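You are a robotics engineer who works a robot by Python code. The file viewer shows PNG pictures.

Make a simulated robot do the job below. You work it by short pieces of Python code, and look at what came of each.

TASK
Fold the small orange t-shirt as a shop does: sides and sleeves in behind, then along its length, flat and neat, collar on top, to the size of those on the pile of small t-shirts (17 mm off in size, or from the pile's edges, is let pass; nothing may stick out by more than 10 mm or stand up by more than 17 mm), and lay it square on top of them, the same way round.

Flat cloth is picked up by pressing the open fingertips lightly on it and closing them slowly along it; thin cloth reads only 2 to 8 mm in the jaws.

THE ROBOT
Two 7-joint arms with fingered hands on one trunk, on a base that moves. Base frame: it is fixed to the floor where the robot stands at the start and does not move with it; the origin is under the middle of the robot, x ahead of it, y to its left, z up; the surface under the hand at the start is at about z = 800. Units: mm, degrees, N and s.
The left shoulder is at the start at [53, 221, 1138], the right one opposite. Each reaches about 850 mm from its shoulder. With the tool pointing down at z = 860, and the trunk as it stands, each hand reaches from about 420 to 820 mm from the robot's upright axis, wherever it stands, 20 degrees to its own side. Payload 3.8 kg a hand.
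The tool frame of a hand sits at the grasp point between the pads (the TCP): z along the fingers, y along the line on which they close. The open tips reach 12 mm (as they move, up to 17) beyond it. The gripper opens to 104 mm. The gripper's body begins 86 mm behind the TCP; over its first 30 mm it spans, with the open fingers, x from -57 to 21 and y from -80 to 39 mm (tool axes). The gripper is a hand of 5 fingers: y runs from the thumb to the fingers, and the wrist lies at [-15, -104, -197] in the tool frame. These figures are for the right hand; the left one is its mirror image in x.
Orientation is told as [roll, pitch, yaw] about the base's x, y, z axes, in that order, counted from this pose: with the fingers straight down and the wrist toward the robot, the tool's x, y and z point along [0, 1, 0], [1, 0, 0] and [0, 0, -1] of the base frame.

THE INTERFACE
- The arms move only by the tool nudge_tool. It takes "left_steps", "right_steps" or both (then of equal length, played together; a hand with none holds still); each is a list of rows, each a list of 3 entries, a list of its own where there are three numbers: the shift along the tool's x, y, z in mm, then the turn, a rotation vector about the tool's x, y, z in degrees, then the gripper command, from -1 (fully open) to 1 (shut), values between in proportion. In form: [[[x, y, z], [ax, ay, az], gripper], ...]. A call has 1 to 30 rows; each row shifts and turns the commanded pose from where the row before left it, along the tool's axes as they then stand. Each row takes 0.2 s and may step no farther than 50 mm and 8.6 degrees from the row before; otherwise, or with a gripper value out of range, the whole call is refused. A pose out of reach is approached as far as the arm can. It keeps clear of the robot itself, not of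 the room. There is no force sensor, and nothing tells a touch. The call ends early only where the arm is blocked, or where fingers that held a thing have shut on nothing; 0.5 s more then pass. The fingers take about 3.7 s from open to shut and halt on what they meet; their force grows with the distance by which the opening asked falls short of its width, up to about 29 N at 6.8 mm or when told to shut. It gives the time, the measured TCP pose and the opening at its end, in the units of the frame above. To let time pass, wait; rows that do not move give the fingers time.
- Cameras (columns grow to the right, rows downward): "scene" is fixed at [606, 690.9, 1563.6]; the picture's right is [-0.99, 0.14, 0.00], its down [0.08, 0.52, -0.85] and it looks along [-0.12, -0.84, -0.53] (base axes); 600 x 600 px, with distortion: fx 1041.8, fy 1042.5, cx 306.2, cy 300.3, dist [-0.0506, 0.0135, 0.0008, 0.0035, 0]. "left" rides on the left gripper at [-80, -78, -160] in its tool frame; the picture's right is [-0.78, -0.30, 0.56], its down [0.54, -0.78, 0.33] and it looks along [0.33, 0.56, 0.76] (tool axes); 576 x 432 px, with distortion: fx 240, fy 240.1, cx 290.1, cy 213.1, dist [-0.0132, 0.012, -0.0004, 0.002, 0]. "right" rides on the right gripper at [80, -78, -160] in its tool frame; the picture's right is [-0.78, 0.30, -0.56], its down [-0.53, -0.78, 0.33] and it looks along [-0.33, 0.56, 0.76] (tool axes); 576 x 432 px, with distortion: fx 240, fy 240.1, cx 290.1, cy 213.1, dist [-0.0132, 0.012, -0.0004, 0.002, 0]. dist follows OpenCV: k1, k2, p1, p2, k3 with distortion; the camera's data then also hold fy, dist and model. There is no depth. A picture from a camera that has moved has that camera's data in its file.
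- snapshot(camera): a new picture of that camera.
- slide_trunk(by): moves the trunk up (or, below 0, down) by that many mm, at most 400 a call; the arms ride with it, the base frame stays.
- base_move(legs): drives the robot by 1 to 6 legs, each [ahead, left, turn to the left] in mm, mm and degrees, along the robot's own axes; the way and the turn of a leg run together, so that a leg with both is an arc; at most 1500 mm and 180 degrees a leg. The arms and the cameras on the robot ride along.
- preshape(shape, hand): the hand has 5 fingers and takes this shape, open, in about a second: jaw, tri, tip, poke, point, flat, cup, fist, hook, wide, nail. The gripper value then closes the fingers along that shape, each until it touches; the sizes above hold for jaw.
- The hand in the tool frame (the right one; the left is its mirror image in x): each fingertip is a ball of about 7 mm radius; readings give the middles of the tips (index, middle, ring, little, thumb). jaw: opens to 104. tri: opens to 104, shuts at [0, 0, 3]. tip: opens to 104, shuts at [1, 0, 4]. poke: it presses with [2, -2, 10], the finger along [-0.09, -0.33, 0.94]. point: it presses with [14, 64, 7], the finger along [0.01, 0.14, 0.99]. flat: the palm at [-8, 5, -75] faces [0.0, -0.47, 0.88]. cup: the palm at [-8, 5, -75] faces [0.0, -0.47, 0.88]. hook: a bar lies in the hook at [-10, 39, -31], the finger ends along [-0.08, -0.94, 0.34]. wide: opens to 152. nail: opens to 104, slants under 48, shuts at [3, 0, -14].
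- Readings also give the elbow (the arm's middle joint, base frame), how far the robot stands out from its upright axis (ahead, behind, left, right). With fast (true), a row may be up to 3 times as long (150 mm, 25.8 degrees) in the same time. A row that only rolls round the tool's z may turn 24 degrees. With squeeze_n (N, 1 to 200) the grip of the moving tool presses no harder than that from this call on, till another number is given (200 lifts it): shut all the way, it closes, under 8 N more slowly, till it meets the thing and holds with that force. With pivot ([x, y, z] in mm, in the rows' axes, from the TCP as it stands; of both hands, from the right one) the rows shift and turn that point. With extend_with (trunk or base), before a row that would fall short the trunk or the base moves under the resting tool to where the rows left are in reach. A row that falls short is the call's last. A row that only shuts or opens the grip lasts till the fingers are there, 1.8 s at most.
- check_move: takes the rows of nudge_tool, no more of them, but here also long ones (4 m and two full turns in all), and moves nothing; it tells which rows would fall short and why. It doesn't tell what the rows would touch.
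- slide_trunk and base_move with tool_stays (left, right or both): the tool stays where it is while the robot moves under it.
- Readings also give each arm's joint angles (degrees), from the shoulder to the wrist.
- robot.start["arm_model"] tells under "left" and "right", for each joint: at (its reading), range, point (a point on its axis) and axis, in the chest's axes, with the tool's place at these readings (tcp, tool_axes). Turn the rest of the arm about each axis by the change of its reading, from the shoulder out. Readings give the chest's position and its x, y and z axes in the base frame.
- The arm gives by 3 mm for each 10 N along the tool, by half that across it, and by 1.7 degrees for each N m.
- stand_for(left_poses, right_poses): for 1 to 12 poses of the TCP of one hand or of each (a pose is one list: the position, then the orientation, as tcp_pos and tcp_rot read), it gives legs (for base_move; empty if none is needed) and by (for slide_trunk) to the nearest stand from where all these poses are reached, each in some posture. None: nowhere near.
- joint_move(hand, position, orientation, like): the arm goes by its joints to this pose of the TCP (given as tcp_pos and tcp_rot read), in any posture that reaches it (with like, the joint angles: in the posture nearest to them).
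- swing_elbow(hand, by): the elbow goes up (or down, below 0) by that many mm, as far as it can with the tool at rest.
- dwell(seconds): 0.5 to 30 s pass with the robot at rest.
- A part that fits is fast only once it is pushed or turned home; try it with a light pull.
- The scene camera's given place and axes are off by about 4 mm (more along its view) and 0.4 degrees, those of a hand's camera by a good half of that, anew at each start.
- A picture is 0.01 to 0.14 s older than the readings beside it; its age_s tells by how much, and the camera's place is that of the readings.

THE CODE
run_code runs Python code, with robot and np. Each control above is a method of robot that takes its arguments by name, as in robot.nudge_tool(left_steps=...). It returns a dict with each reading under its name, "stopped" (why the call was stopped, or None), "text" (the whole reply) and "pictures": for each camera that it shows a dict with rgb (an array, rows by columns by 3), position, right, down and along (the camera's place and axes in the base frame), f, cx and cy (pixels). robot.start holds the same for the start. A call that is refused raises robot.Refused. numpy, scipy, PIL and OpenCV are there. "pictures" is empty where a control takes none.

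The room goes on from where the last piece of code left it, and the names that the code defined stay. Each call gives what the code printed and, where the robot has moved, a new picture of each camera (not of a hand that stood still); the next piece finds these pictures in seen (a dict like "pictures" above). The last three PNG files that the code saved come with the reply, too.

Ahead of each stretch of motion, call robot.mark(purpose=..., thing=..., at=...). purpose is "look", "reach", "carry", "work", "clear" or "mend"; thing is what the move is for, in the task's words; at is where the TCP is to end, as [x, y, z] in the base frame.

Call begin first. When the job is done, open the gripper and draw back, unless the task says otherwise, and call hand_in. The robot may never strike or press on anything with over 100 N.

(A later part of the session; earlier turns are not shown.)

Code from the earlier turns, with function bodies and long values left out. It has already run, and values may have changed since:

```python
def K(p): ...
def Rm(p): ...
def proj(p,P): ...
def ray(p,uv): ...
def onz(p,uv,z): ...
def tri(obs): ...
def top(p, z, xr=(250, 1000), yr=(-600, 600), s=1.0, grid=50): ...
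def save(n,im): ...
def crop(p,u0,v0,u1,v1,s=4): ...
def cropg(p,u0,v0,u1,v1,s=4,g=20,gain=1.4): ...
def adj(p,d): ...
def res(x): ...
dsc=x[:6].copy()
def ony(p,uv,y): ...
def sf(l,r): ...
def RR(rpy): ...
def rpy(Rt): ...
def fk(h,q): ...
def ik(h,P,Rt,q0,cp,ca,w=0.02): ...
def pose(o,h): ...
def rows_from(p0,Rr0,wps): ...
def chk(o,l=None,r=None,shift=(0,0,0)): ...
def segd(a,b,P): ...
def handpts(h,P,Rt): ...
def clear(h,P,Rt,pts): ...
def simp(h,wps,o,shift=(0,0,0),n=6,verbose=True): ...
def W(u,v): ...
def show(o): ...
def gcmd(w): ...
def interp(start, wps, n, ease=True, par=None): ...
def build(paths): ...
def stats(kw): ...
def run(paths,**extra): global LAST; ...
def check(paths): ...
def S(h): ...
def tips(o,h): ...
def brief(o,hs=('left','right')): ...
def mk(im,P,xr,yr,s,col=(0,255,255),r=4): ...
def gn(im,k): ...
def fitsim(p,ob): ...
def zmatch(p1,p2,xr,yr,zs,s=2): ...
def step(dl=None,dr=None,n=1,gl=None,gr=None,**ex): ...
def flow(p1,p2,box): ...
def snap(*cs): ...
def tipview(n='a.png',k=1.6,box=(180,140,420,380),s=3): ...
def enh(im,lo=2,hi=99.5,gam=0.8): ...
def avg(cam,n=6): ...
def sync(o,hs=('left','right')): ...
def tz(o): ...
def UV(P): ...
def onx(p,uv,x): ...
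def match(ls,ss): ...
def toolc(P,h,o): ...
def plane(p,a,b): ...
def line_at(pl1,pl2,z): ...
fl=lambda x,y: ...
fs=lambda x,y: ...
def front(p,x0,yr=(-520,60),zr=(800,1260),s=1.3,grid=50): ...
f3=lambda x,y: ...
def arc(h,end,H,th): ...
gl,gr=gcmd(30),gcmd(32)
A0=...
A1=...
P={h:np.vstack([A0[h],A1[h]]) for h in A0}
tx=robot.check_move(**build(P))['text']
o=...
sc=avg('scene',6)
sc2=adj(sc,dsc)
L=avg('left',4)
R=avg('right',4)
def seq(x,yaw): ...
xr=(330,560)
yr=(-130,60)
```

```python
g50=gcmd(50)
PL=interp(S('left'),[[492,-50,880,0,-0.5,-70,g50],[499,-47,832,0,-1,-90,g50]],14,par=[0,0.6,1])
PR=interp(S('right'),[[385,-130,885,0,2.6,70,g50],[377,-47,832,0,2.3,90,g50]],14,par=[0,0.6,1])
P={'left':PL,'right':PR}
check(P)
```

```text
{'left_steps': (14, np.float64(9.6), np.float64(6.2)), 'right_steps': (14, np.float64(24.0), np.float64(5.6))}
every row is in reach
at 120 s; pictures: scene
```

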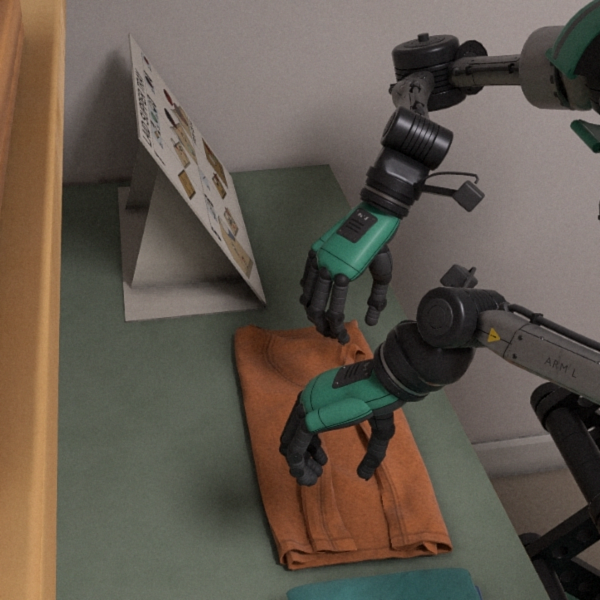

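```python
robot.mark(purpose='reach',thing='hem corners of the orange t-shirt',at=[499,-47,808])
o=run(P); brief(o); tz(o)
L=avg('left',3); R=avg('right',3); sc=avg('scene',3); sc2=adj(sc,dsc)
xr=(320,570); yr=(-150,70)
ims=[]
for p_,k in((L,1.4),(R,1.5)):
    im=gn(top(p_,805,xr,yr,2.8,25),k)
    for h in('left','right'): mk(im,tips(o,h)[[0,1,2,4]],xr,yr,2.8,r=18)
    ims.append(im)
save('a.png',np.hstack(ims))
```

```text
t 122.9 stopped None
left [498.1, -47.3, 831.7] [-0.2, -1.0, -90.0] d [-0.9, -0.3, -0.3] w 49.7 tips [[-6.6, 31.4, 3.8], [11.8, 32.2, 4.1], [27.4, 32.2, 0.2], [43.3, 33.5, -11.1], [0.7, -33.0, 3.4]] q [84.9, 56.8, -89.9, 90.5, 118.2, -60.4, -68.6] elb [232.0, 218.1, 1096.1]
right [376.9, -45.7, 832.0] [0.0, 2.2, 90.1] d [-0.1, 1.3, 0.0] w 49.4 tips [[5.7, 31.6, 3.8], [-10.4, 32.0, 3.8], [-27.7, 33.2, -0.8], [-42.3, 34.2, -11.6], [-0.4, -33.3, 3.2]] q [74.0, 8.0, -82.9, 92.9, 70.9, -59.8, -8.9] elb [320.9, -464.0, 1020.9]
left tip centres z [828.5 828.1 832.  843.2 827.7]
right tip centres z [827.  827.  831.5 842.3 830.1]
at 123 s; pictures: scene, right, left, a.png
```

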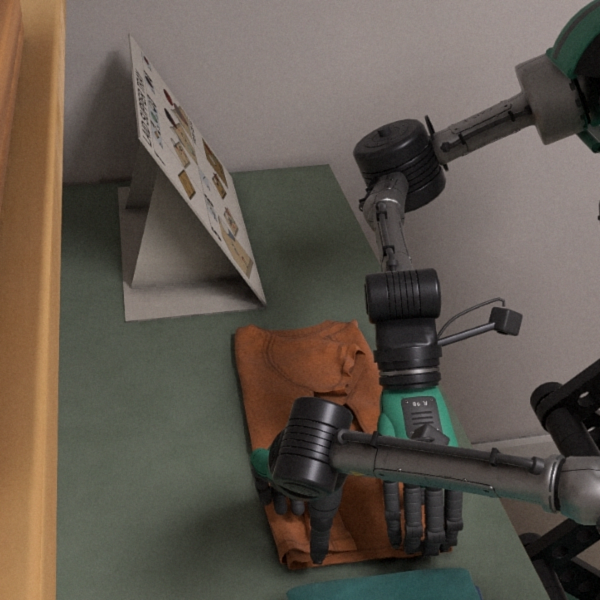

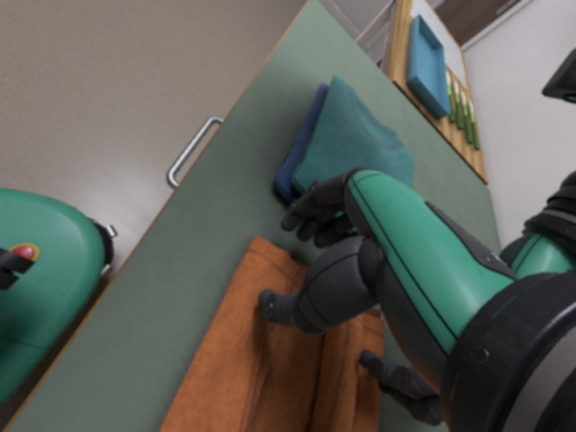

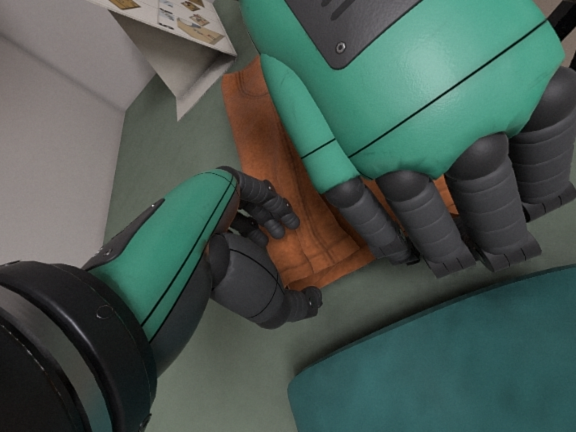

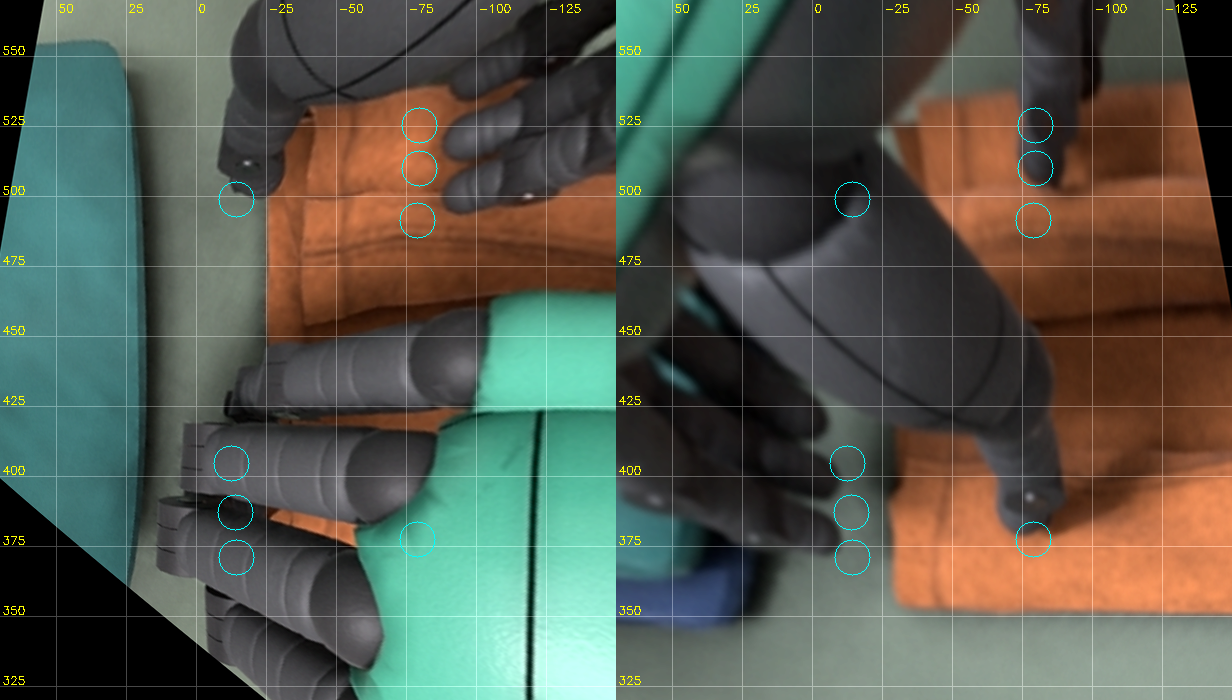

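```python
o=step([3,-1,-23],[0,-4,-24],n=4); brief(o); tz(o)
```

```text
t 124.2 stopped None
left [501.2, -48.7, 811.5] [-0.1, -1.3, -90.0] d [-0.8, -0.7, 2.5] w 49.4 tips [[-6.6, 31.4, 3.8], [11.8, 32.2, 4.1], [27.4, 32.2, 0.2], [43.3, 33.5, -11.1], [0.7, -33.0, 3.4]] q [82.4, 55.1, -89.8, 87.8, 118.1, -59.0, -70.8] elb [235.9, 212.0, 1086.0]
right [375.7, -49.5, 809.9] [-0.2, 2.1, 90.0] d [-1.3, 1.5, 1.9] w 49.5 tips [[5.7, 31.6, 3.8], [-10.4, 32.0, 3.8], [-27.7, 33.2, -0.8], [-42.3, 34.2, -11.6], [-0.4, -33.3, 3.2]] q [72.9, 8.7, -85.1, 92.0, 70.1, -57.0, -9.7] elb [317.9, -468.2, 1015.1]
left tip centres z [808.4 808.1 812.  823.3 807.4]
right tip centres z [804.9 805.  809.6 820.4 807.9]
at 124 s; pictures: scene, right, left
```

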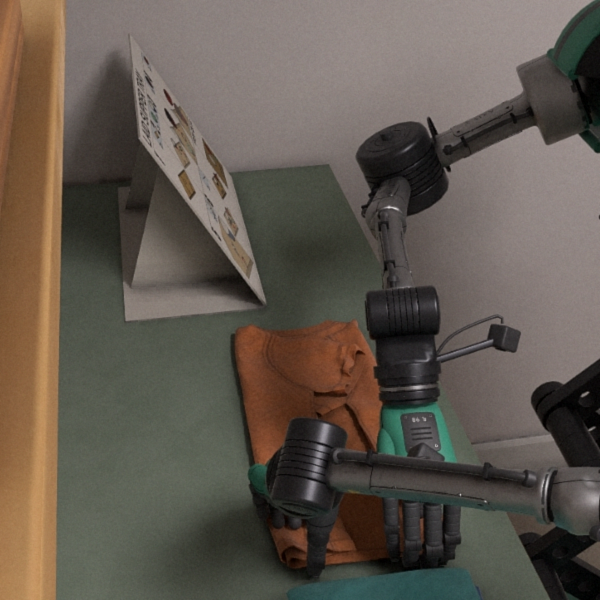

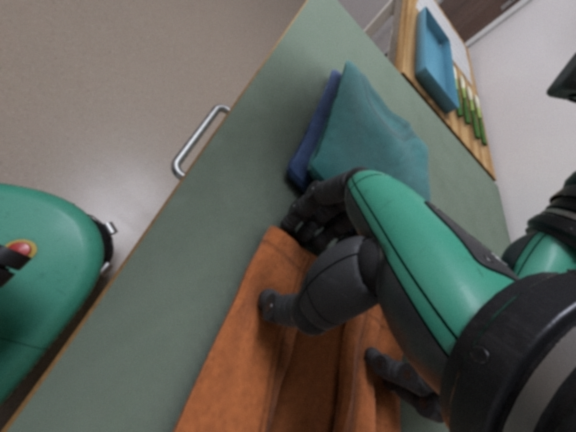

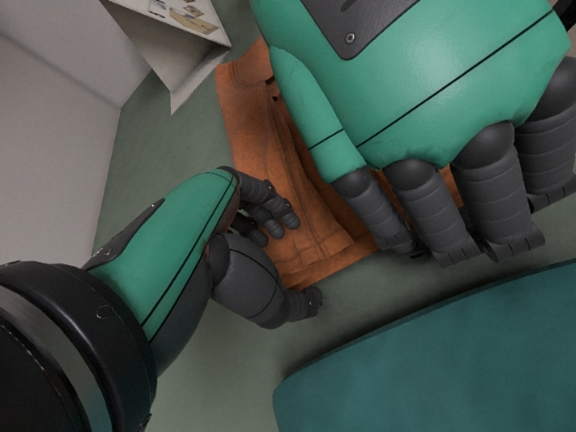

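```python
robot.mark(purpose='work',thing='pinch the hem of the orange t-shirt',at=[502,-59,809])
g20=gcmd(20)
P={}
for h,dp in(('left',-1.2),('right',1.2)):
    a=np.array(S(h)); b=a.copy(); b[1]-=11; b[4]+=dp; b[6]=g20
    A=interp(list(a),[list(b)],7,ease=False); A[:,4]=a[4]+dp*np.minimum(1,np.arange(1,8)/3)
    P[h]=A
o=run(P,squeeze_n=7); brief(o); tz(o)
Q=tipview('a.png')
save('b.png',gn(crop(snap('scene')['scene'],230,440,490,600,4),1.5))
```

```text
t 126.1 stopped None
left [501.2, -61.1, 811.5] [0.0, -2.7, -90.2] d [-0.8, -2.1, 2.5] w 22.2 tips [[-6.2, 19.6, 3.9], [10.4, 17.5, 3.7], [28.2, 14.8, 0.7], [41.4, 16.9, -12.3], [-0.1, -16.7, 3.0]] q [81.6, 54.4, -89.1, 87.9, 118.8, -58.2, -70.9] elb [239.0, 210.0, 1083.1]
right [376.1, -61.7, 809.8] [-0.1, 3.5, 89.9] d [-0.9, 0.3, 1.8] w 23.5 tips [[6.0, 15.8, 3.0], [-10.7, 19.4, 4.1], [-28.0, 15.7, -0.8], [-43.5, 17.7, -13.5], [0.1, -14.6, 2.4]] q [73.3, 10.0, -85.1, 93.3, 70.4, -58.5, -9.5] elb [318.1, -473.8, 1017.0]
left tip centres z [808.5 808.6 811.5 824.6 807.7]
right tip centres z [805.8 804.5 809.7 822.3 808.3]
at 127 s; pictures: scene, right, left, a.png, b.png
```

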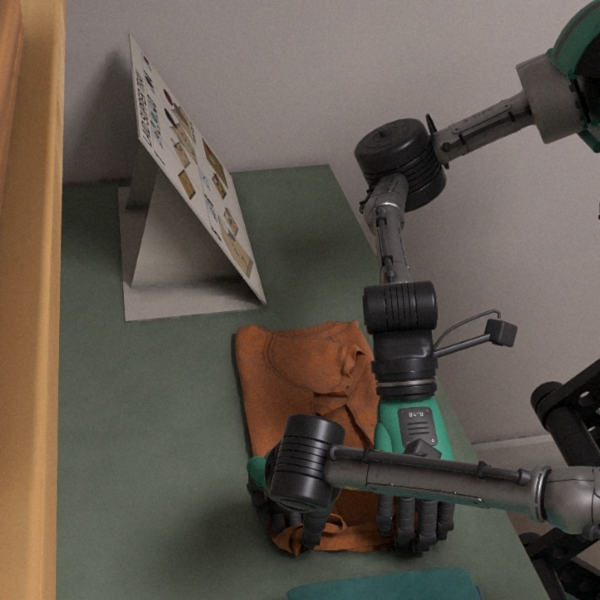

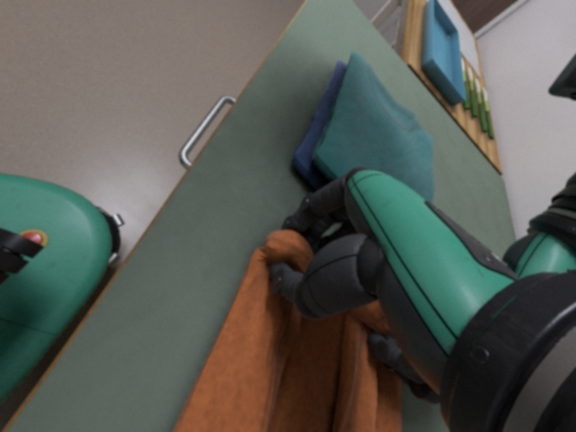

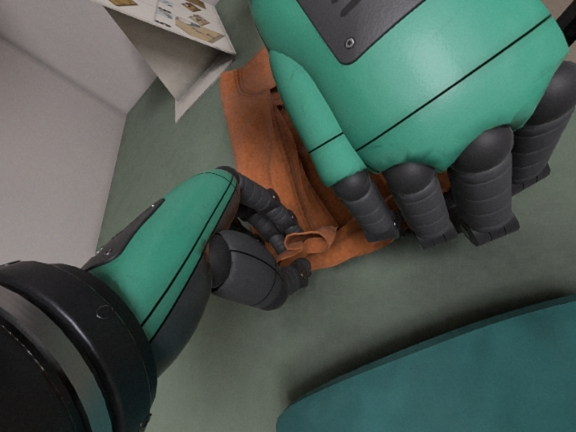

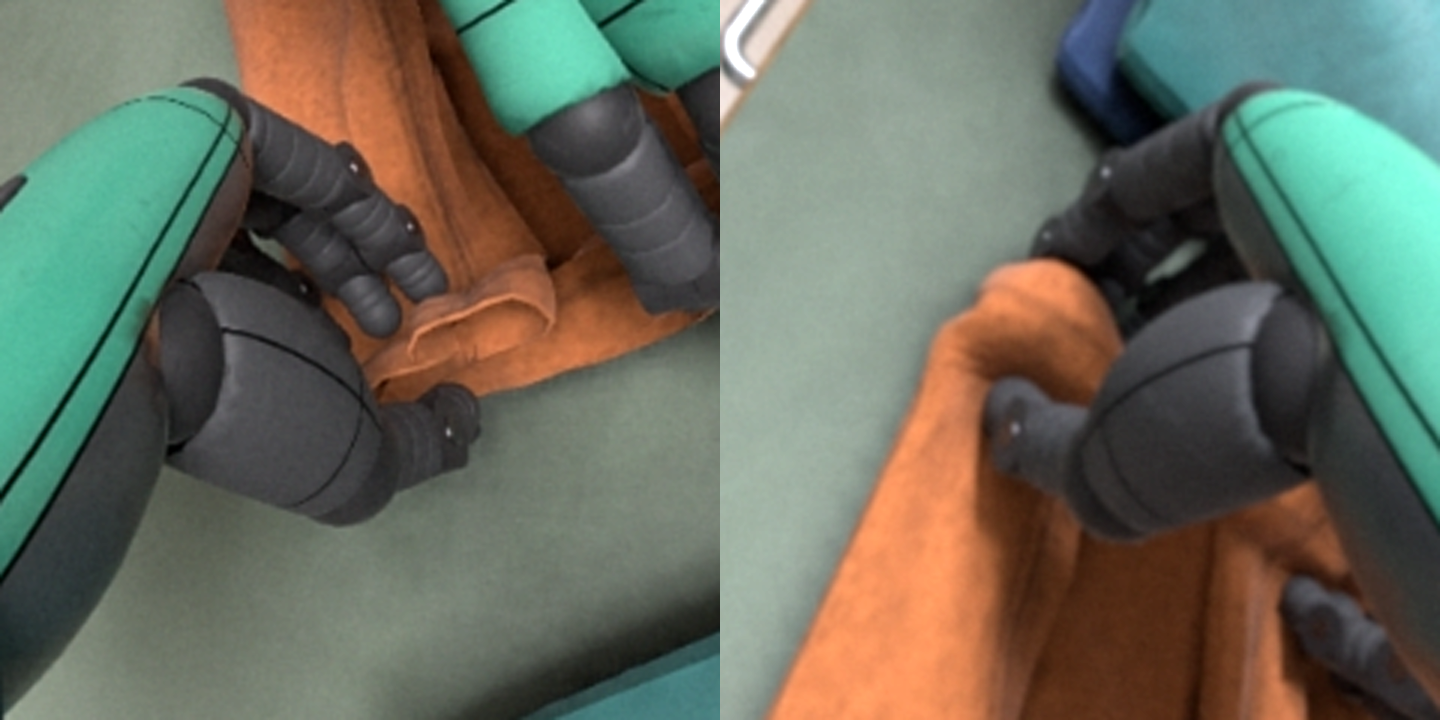

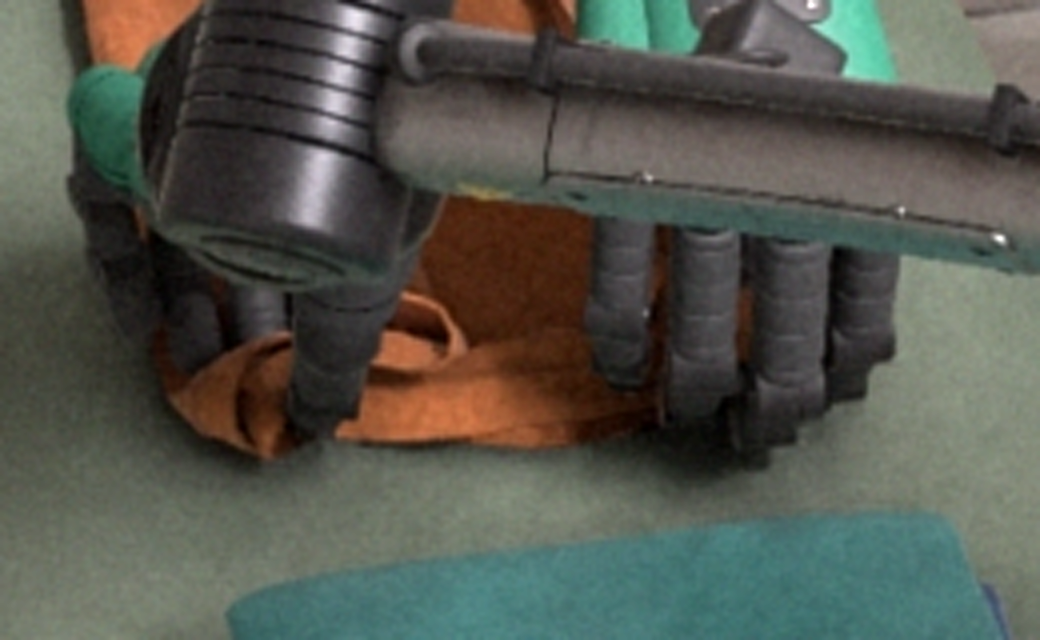

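```python
o=step([0,-2,0],[0,-2,0],n=4,gl=1,gr=1,squeeze_n=16)
o=step([0,0,0],[0,0,0],n=2); brief(o)
robot.mark(purpose='work',thing='fold the hem half of the orange t-shirt over',at=[515,-350,815])
o=step([0,8,40,0,2.2,0],[0,8,41,0,-3.5,0],n=4); brief(o)
Q=tipview('a.png')
save('b.png',gn(crop(snap('scene')['scene'],230,420,490,600,4),1.5))
```

```text
t 129.1 stopped None
left [501.8, -61.8, 811.3] [0.0, -2.5, -90.1] d [-0.2, -0.8, 2.3] w 12.7 tips [[-5.9, 12.9, 2.7], [10.5, 11.1, 3.1], [27.2, 8.7, 1.1], [41.8, 11.2, -12.0], [-1.0, -4.4, 0.1]] q [81.7, 54.1, -89.2, 88.0, 118.4, -58.1, -70.4] elb [240.0, 209.2, 1083.0]
right [376.4, -62.7, 809.9] [0.0, 3.5, 89.9] d [-0.6, 1.3, 1.9] w 8.1 tips [[6.7, 9.8, 3.4], [-10.8, 11.6, 2.7], [-28.1, 7.2, 1.4], [-42.6, 8.9, -12.9], [0.8, -5.1, 1.0]] q [73.2, 10.3, -85.1, 93.6, 70.4, -58.4, -9.5] elb [318.2, -475.9, 1015.9]
t 130.4 stopped None
left [501.5, -53.4, 848.5] [0.1, 0.0, -90.0] d [-0.5, -0.4, -0.5] w 11.4 tips [[-5.9, 12.9, 2.7], [10.5, 11.1, 3.1], [27.2, 8.7, 1.1], [41.8, 11.2, -12.0], [-1.0, -4.4, 0.1]] q [87.0, 56.0, -90.0, 91.1, 117.1, -61.5, -65.9] elb [235.9, 215.0, 1103.0]
right [376.7, -55.7, 848.9] [-0.1, 0.2, 89.9] d [-0.3, 0.3, -0.1] w 5.1 tips [[6.9, 9.7, 4.7], [-9.0, 9.8, 4.5], [-27.8, 4.7, -0.3], [-42.4, 6.5, -13.4], [0.8, -5.1, 1.0]] q [74.6, 11.2, -81.7, 96.6, 72.1, -59.2, -8.5] elb [321.0, -481.2, 1026.0]
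at 131 s; pictures: scene, right, left, a.png, b.png
```

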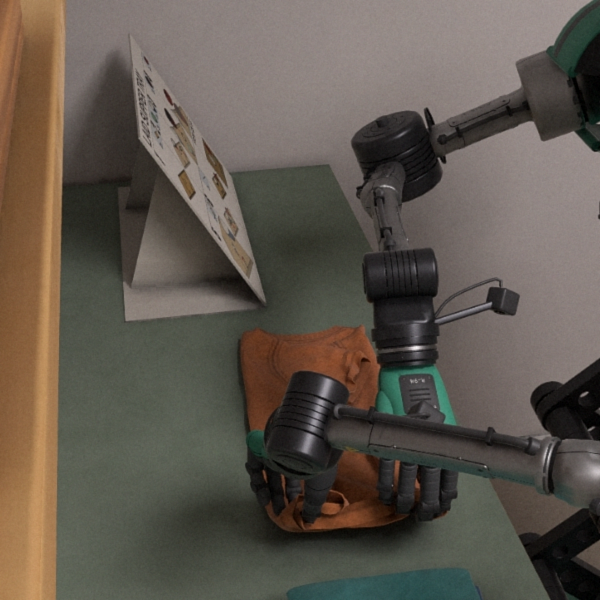

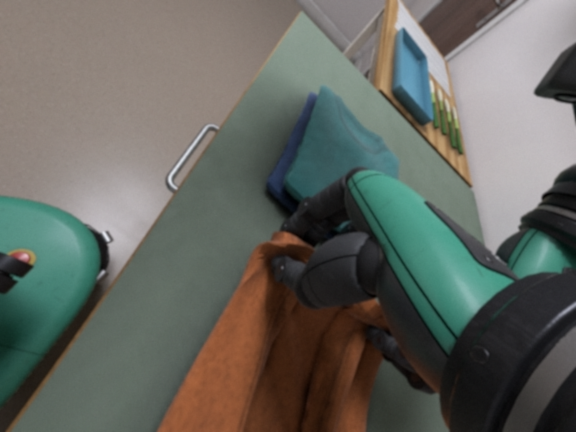

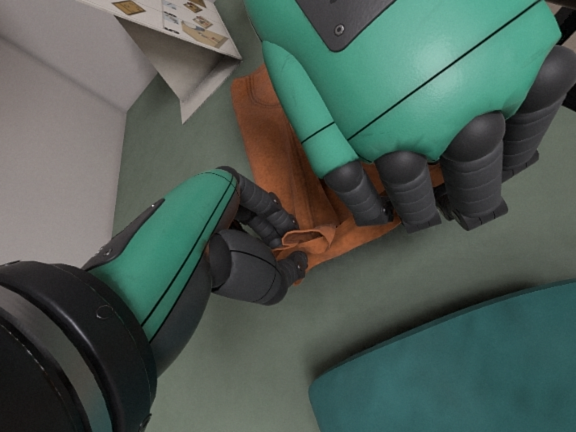

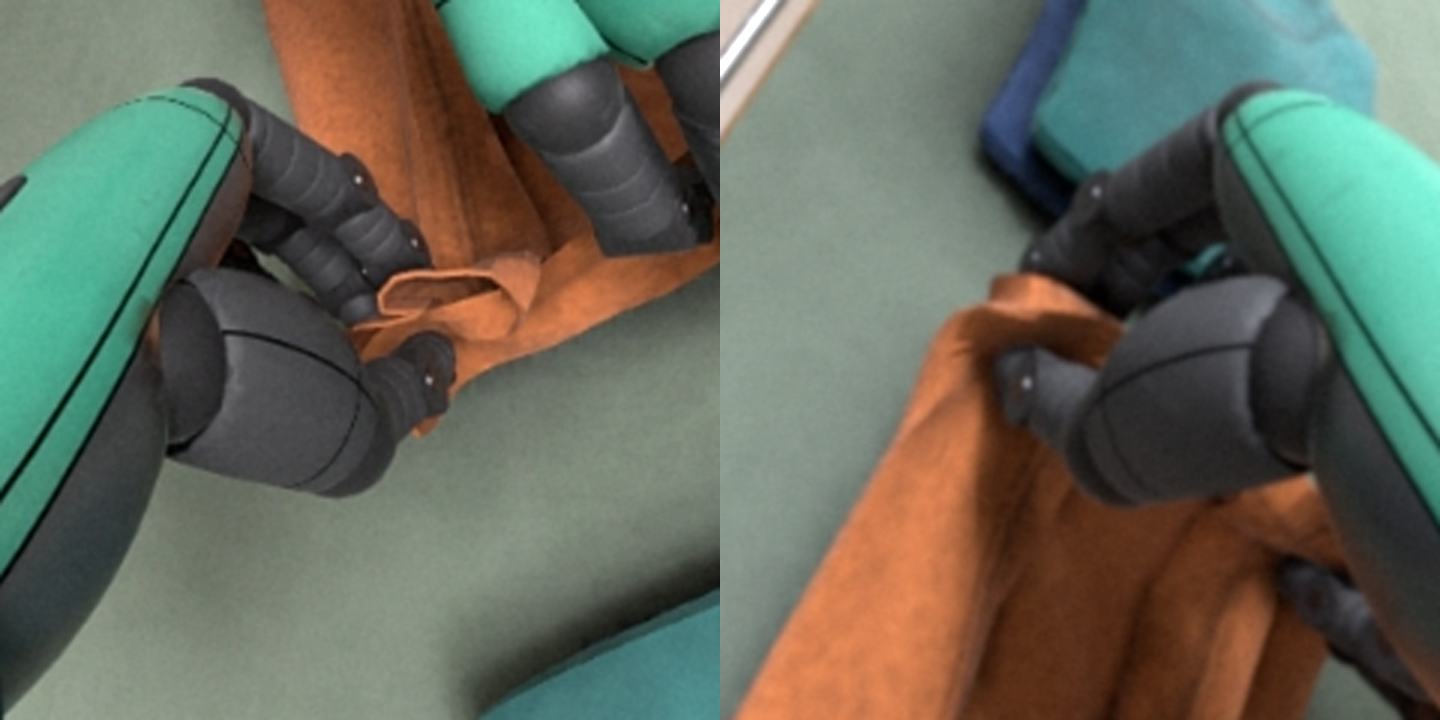

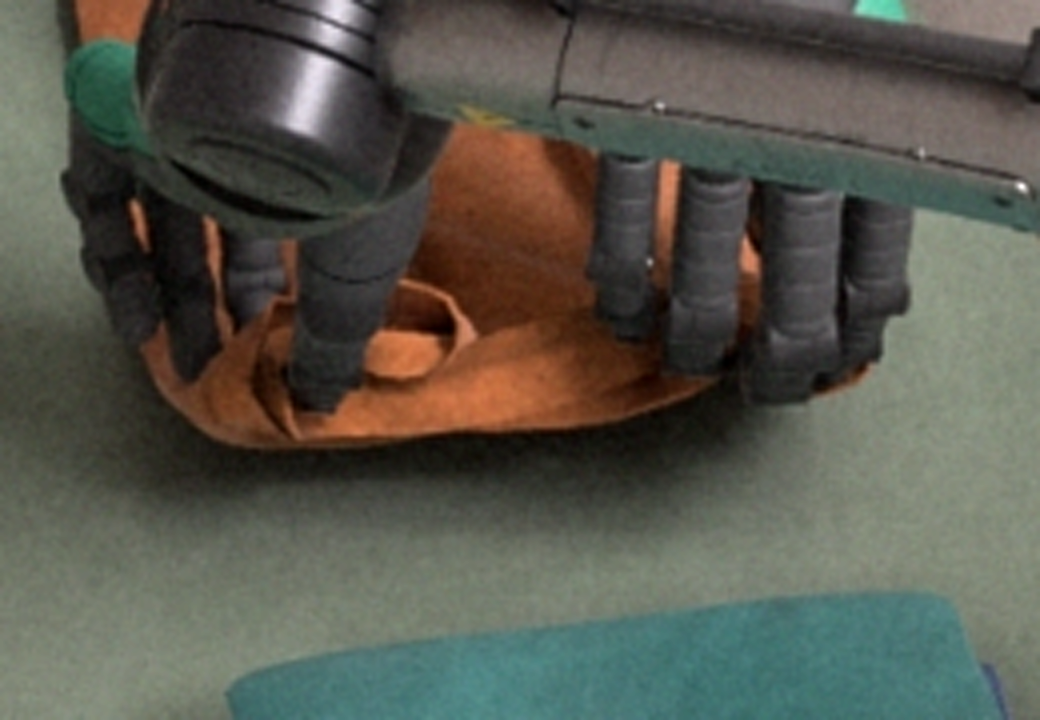

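```python
P={'left':interp(S('left'),[[503,-12,905,0,0,-90,1],[504,-10,965,0,0,-90,1]],9,par=[0,0.55,1]),
   'right':interp(S('right'),[[378,-14,905,0,0,90,1],[379,-12,965,0,0,90,1]],9,par=[0,0.55,1])}
o=run(P); brief(o)
L=avg('left',3); R=avg('right',3); sc=avg('scene',4); sc2=adj(sc,dsc)
xr=(300,600); yr=(-500,60)
save('a.png',np.vstack([gn(top(sc2,803,xr,yr,2,25),1.3),gn(top(L,803,xr,yr,2,25),1.5)]))
```

```text
t 132.9 stopped None
left [503.6, -10.2, 964.5] [0.1, -0.3, -90.0] d [-0.4, -0.2, -0.5] w 10.8 tips [[-5.9, 12.9, 2.7], [9.8, 11.4, 3.3], [27.3, 7.7, 1.2], [42.4, 10.3, -12.3], [-1.0, -4.4, 0.1]] q [97.2, 61.2, -84.7, 91.0, 122.2, -75.9, -63.2] elb [218.9, 231.2, 1138.9]
right [378.7, -10.9, 964.9] [-0.1, 0.2, 89.8] d [-0.3, 1.1, -0.1] w 5.3 tips [[6.6, 10.2, 3.4], [-9.0, 9.8, 4.5], [-27.8, 4.7, -0.3], [-42.0, 6.2, -12.8], [0.8, -5.1, 1.0]] q [85.5, 1.0, -73.8, 90.3, 79.1, -68.9, -4.5] elb [338.9, -429.1, 1081.2]
at 133 s; pictures: scene, right, left, a.png
```

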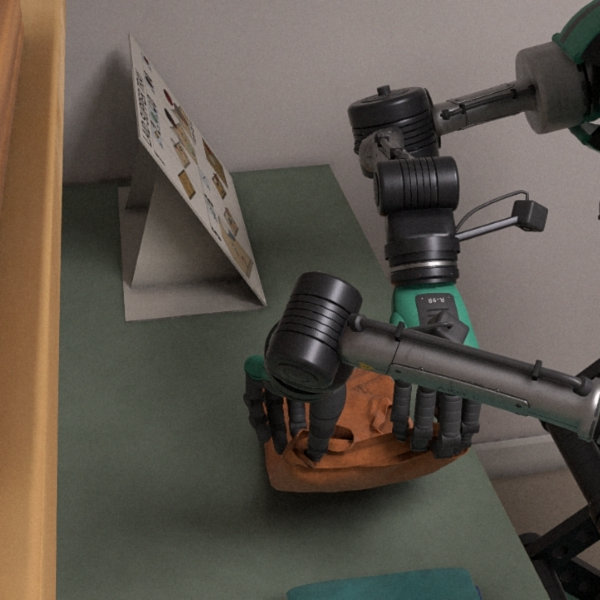

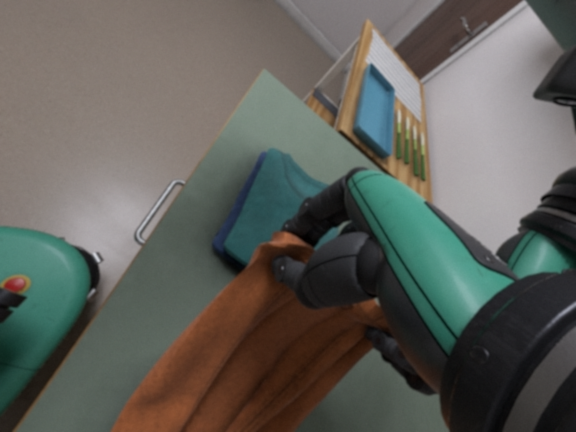

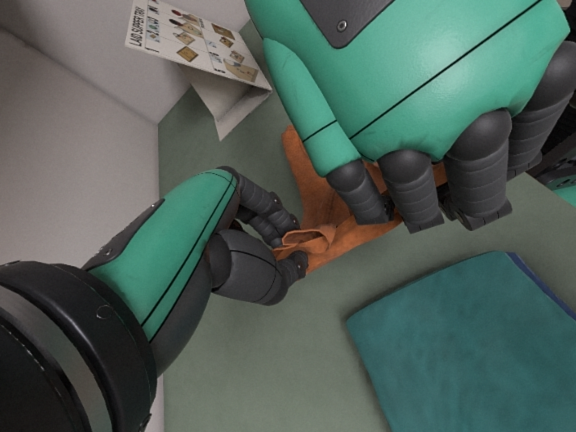

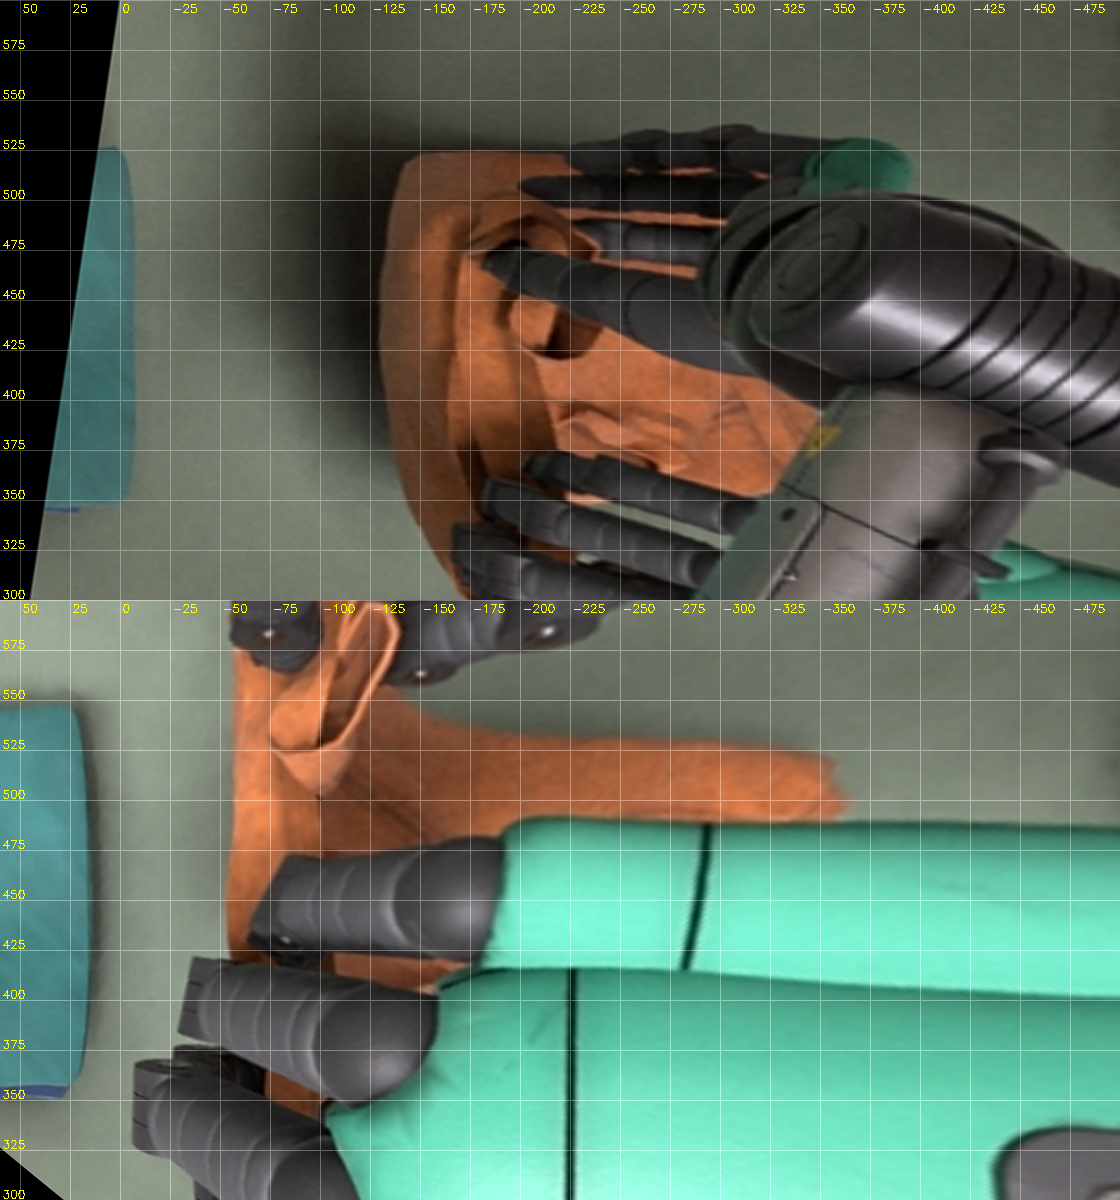

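```python
save('a.png',gn(crop(sc,240,330,490,520,5),1.5))
save('b.png',np.hstack([gn(crop(L,240,80,400,280,4),1.6),gn(crop(R,60,232,380,432,4),1.6)]))
xr=(300,600); yr=(-300,300)
save('c.png',np.vstack([gn(top(R,833,xr,yr,1.8,25),1.5),gn(top(L,833,xr,yr,1.8,25),1.5)]))
print(onz(L,[[290,125],[282,137]],803))
```

```text
[[ 493.64476907 -358.80102385  803.        ]
 [ 520.51227265 -345.2846022   803.        ]]
at 133 s; pictures: a.png, b.png, c.png
```

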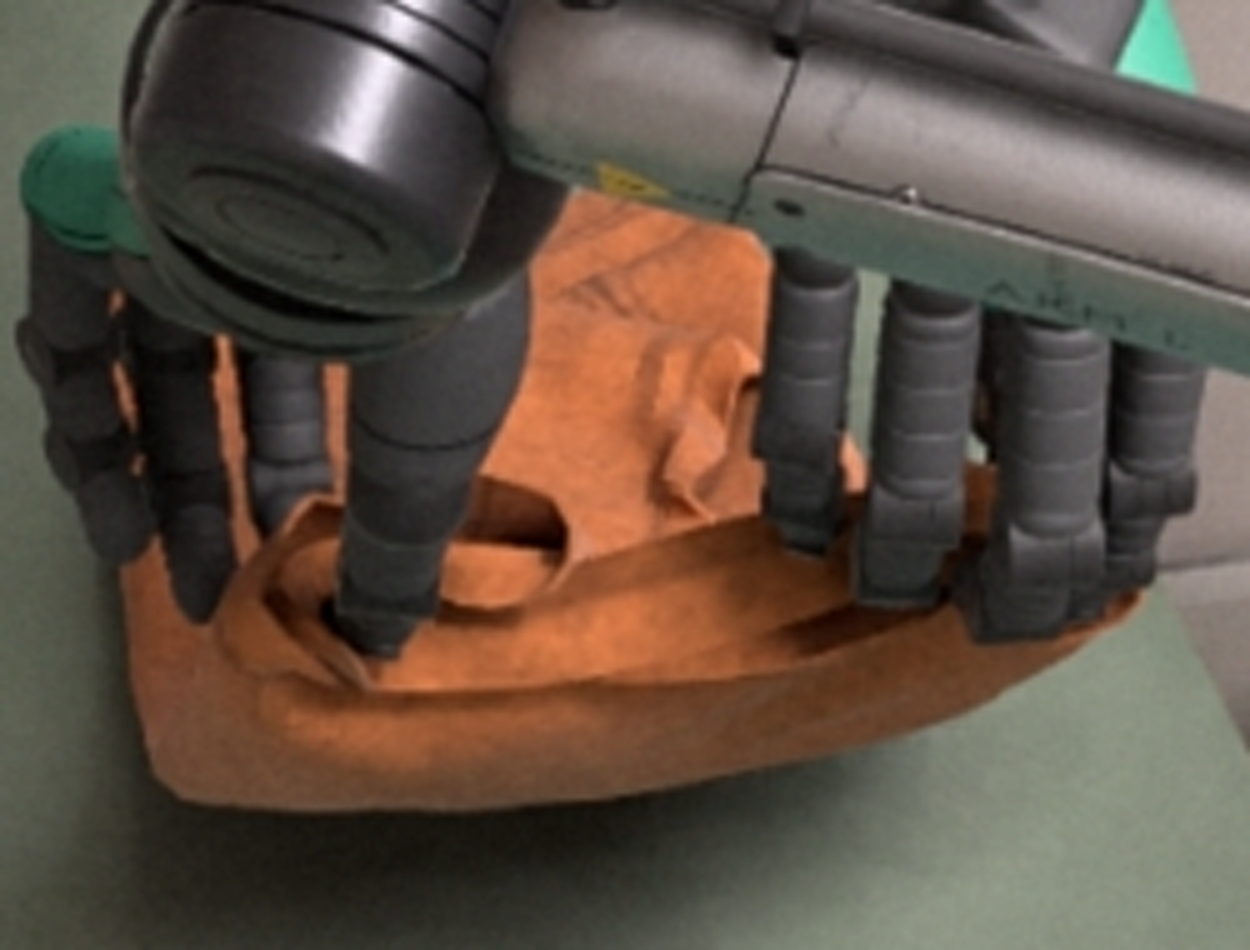

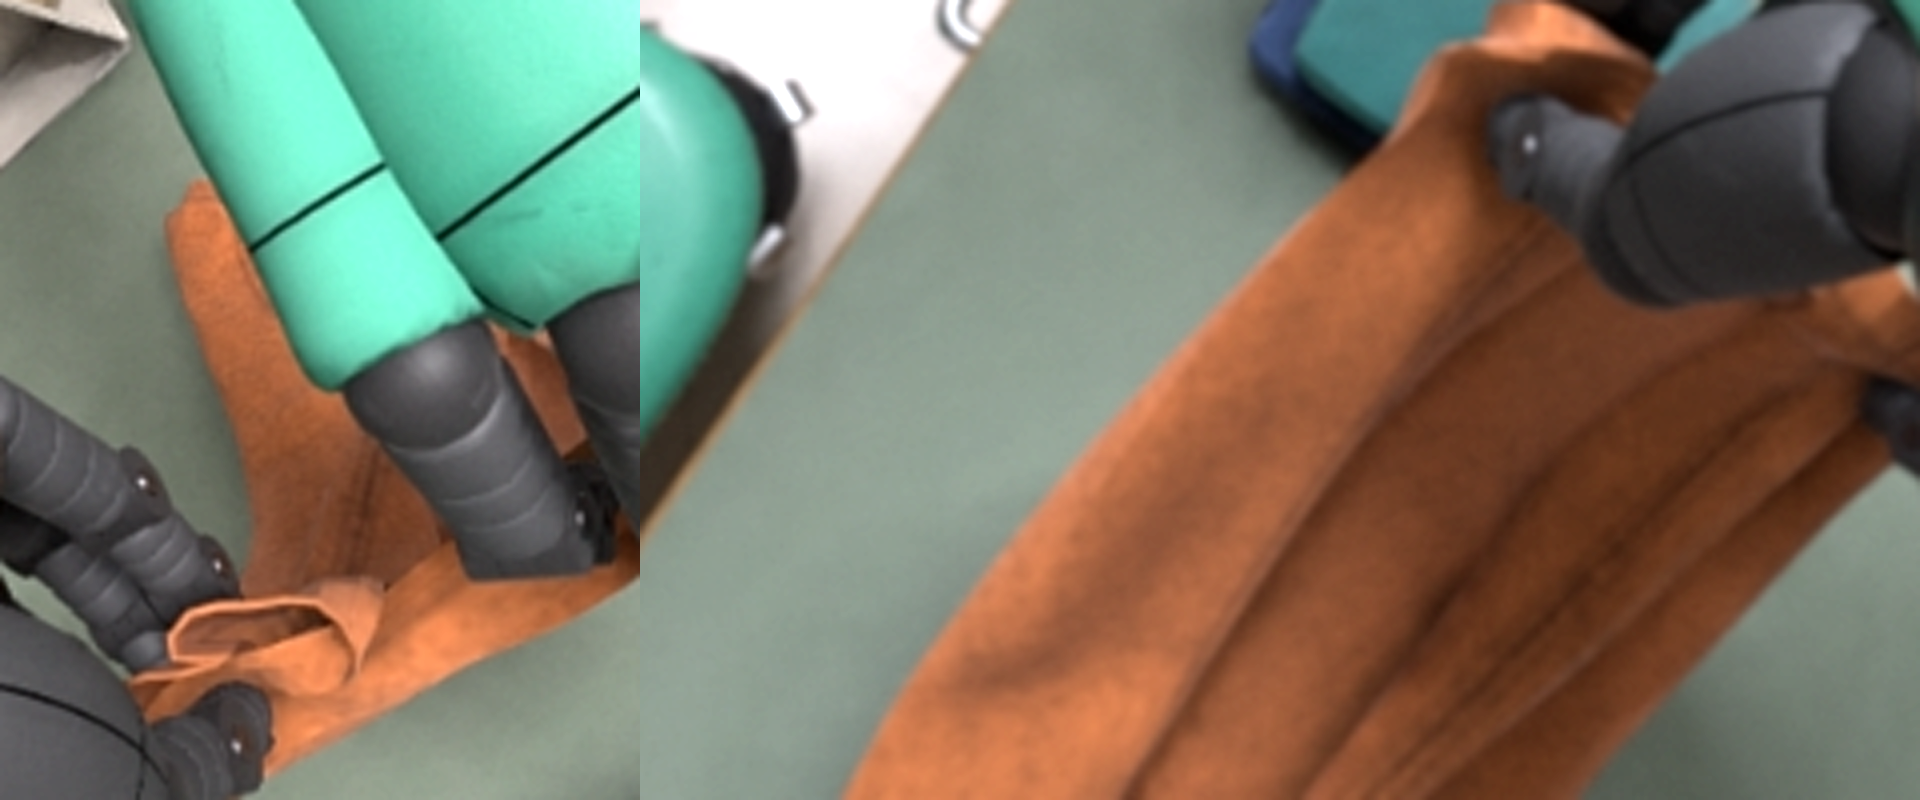

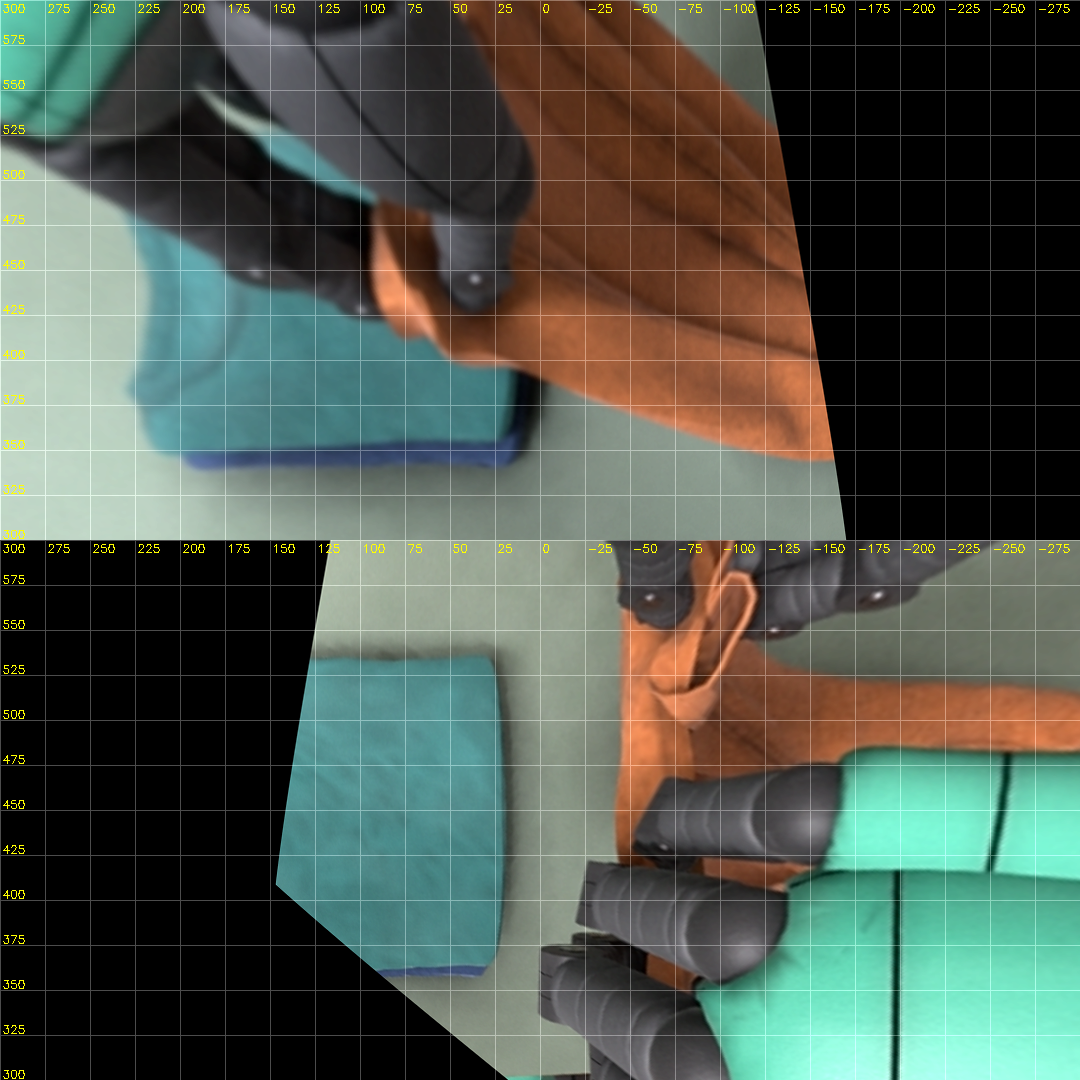

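```python
def wp(x,yaw,dy): return [[x+4,-120+dy,963,0,0,yaw,1],[x+1,-212+dy,926,0,0,yaw,1],[x,-268+dy,872,0,0,yaw,1],[x,-288+dy,836,0,0,yaw,1]]
P={'left':interp(S('left'),wp(498,-90,0),15),'right':interp(S('right'),wp(373,90,-2),15)}
check(P)
o=run(P); brief(o)
L=avg('left',3); R=avg('right',3); sc=avg('scene',4); sc2=adj(sc,dsc)
xr=(300,580); yr=(-420,-60)
save('a.png',np.hstack([gn(top(sc2,806,xr,yr,2,25),1.3),gn(top(R,806,xr,yr,2,25),1.5)]))
save('b.png',gn(top(L,806,xr,yr,2,25),1.5))
```

```text
{'left_steps': (15, np.float64(28.6), np.float64(0.0)), 'right_steps': (15, np.float64(28.6), np.float64(0.0))}
every row is in reach
t 140.7 stopped None
left [497.8, -288.7, 835.1] [0.1, 0.1, -90.1] d [-0.2, -0.7, -0.9] w 10.8 tips [[-5.9, 12.9, 2.7], [9.8, 11.4, 3.3], [27.3, 7.7, 1.2], [42.4, 10.3, -12.3], [-1.0, -4.4, 0.1]] q [88.6, 24.0, -94.3, 83.2, 104.7, -50.0, -39.8] elb [327.1, 80.9, 1090.0]
right [372.9, -288.8, 836.1] [0.1, 0.0, 89.9] d [-0.1, 1.2, 0.1] w 5.3 tips [[6.6, 10.2, 3.4], [-9.0, 9.8, 4.5], [-27.8, 4.7, -0.3], [-42.0, 6.2, -12.8], [0.8, -5.1, 1.0]] q [63.0, 54.3, -70.5, 121.3, 86.1, -59.1, -31.6] elb [214.9, -672.9, 1035.8]
at 141 s; pictures: scene, right, left, a.png, b.png
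```

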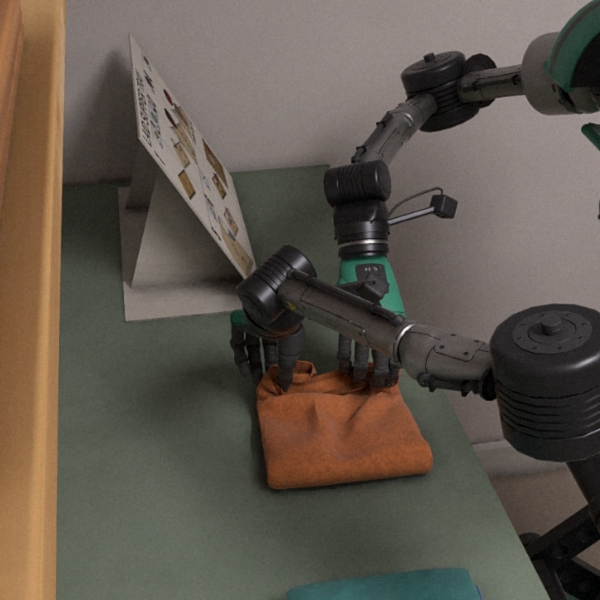

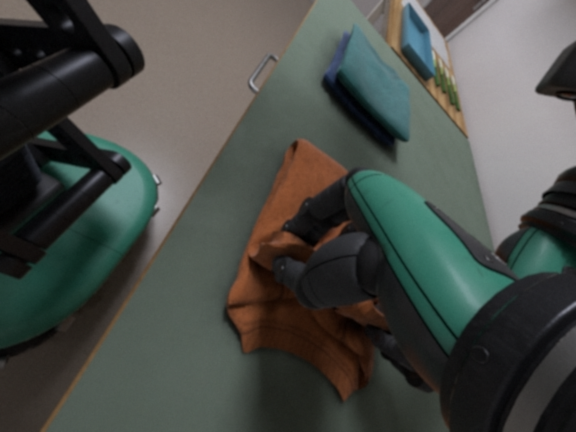

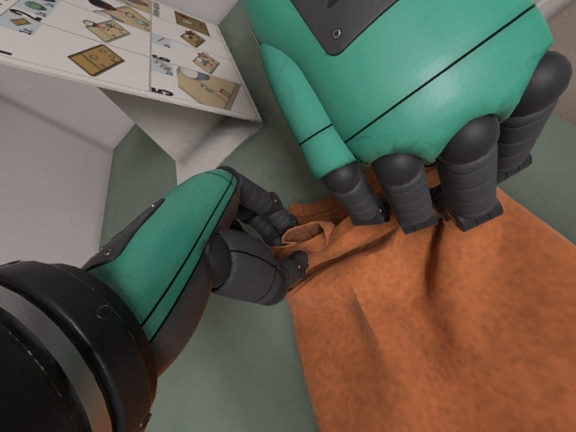

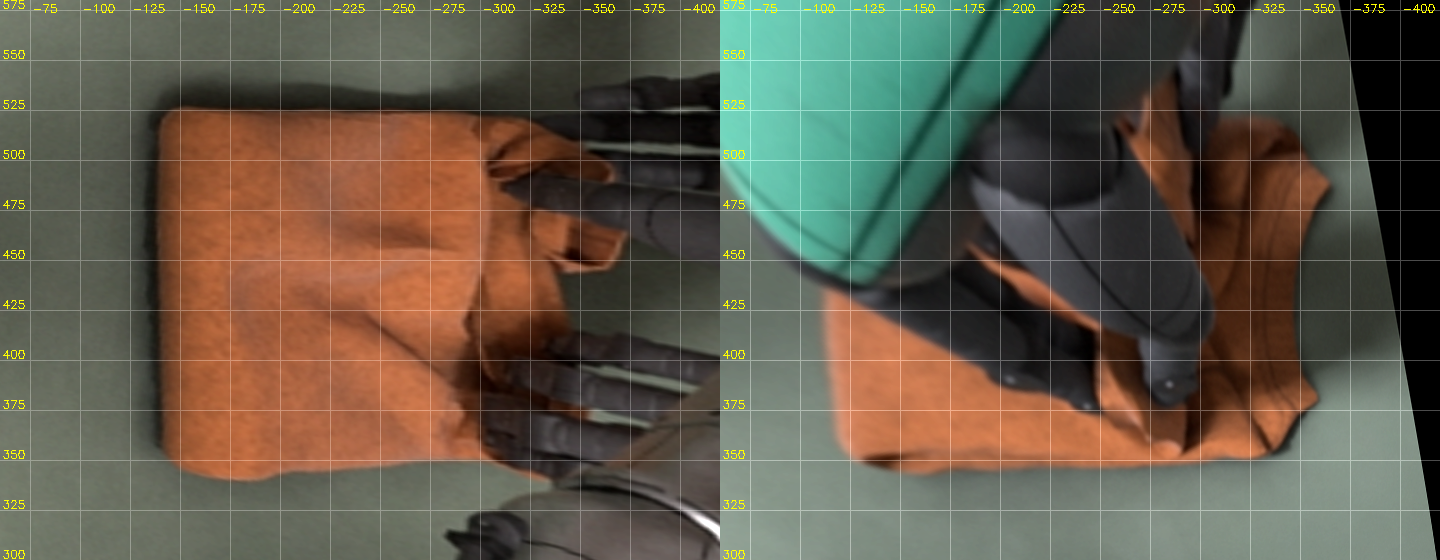

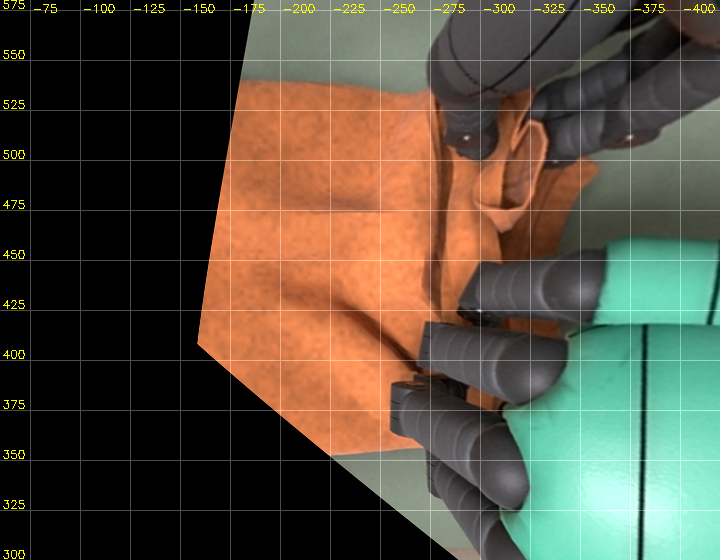

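```python
robot.mark(purpose='clear',thing='hem of the orange t-shirt',at=[500,-330,828])
o=step([2,-1,-8],[-2,-1,-8],n=2)
o=step([0,-4,0],[0,-4,0],n=6,gl=gcmd(36),gr=gcmd(36),squeeze_n=7); brief(o)
Q=tipview('a.png')
save('b.png',gn(crop(snap('scene')['scene'],220,330,450,500,4),1.5))
```

```text
t 144.0 stopped None
left [500.3, -293.3, 827.4] [0.1, 0.1, -90.1] d [0.3, -0.3, -0.6] w 36.8 tips [[-5.9, 26.0, 4.5], [11.1, 25.1, 3.6], [28.1, 24.0, 1.1], [43.7, 26.6, -12.5], [-0.2, -25.7, 2.2]] q [87.7, 22.8, -94.2, 81.6, 104.4, -49.6, -40.4] elb [328.0, 76.0, 1084.9]
right [371.1, -294.4, 827.7] [0.1, 0.1, 89.9] d [0.1, 0.6, -0.3] w 33.9 tips [[5.2, 24.6, 2.9], [-10.8, 24.4, 4.7], [-27.1, 26.0, 0.1], [-43.4, 27.0, -12.5], [-1.1, -25.2, 2.9]] q [61.8, 55.3, -70.7, 121.4, 85.8, -58.2, -32.8] elb [209.9, -677.0, 1035.1]
at 144 s; pictures: scene, right, left, a.png, b.png
```

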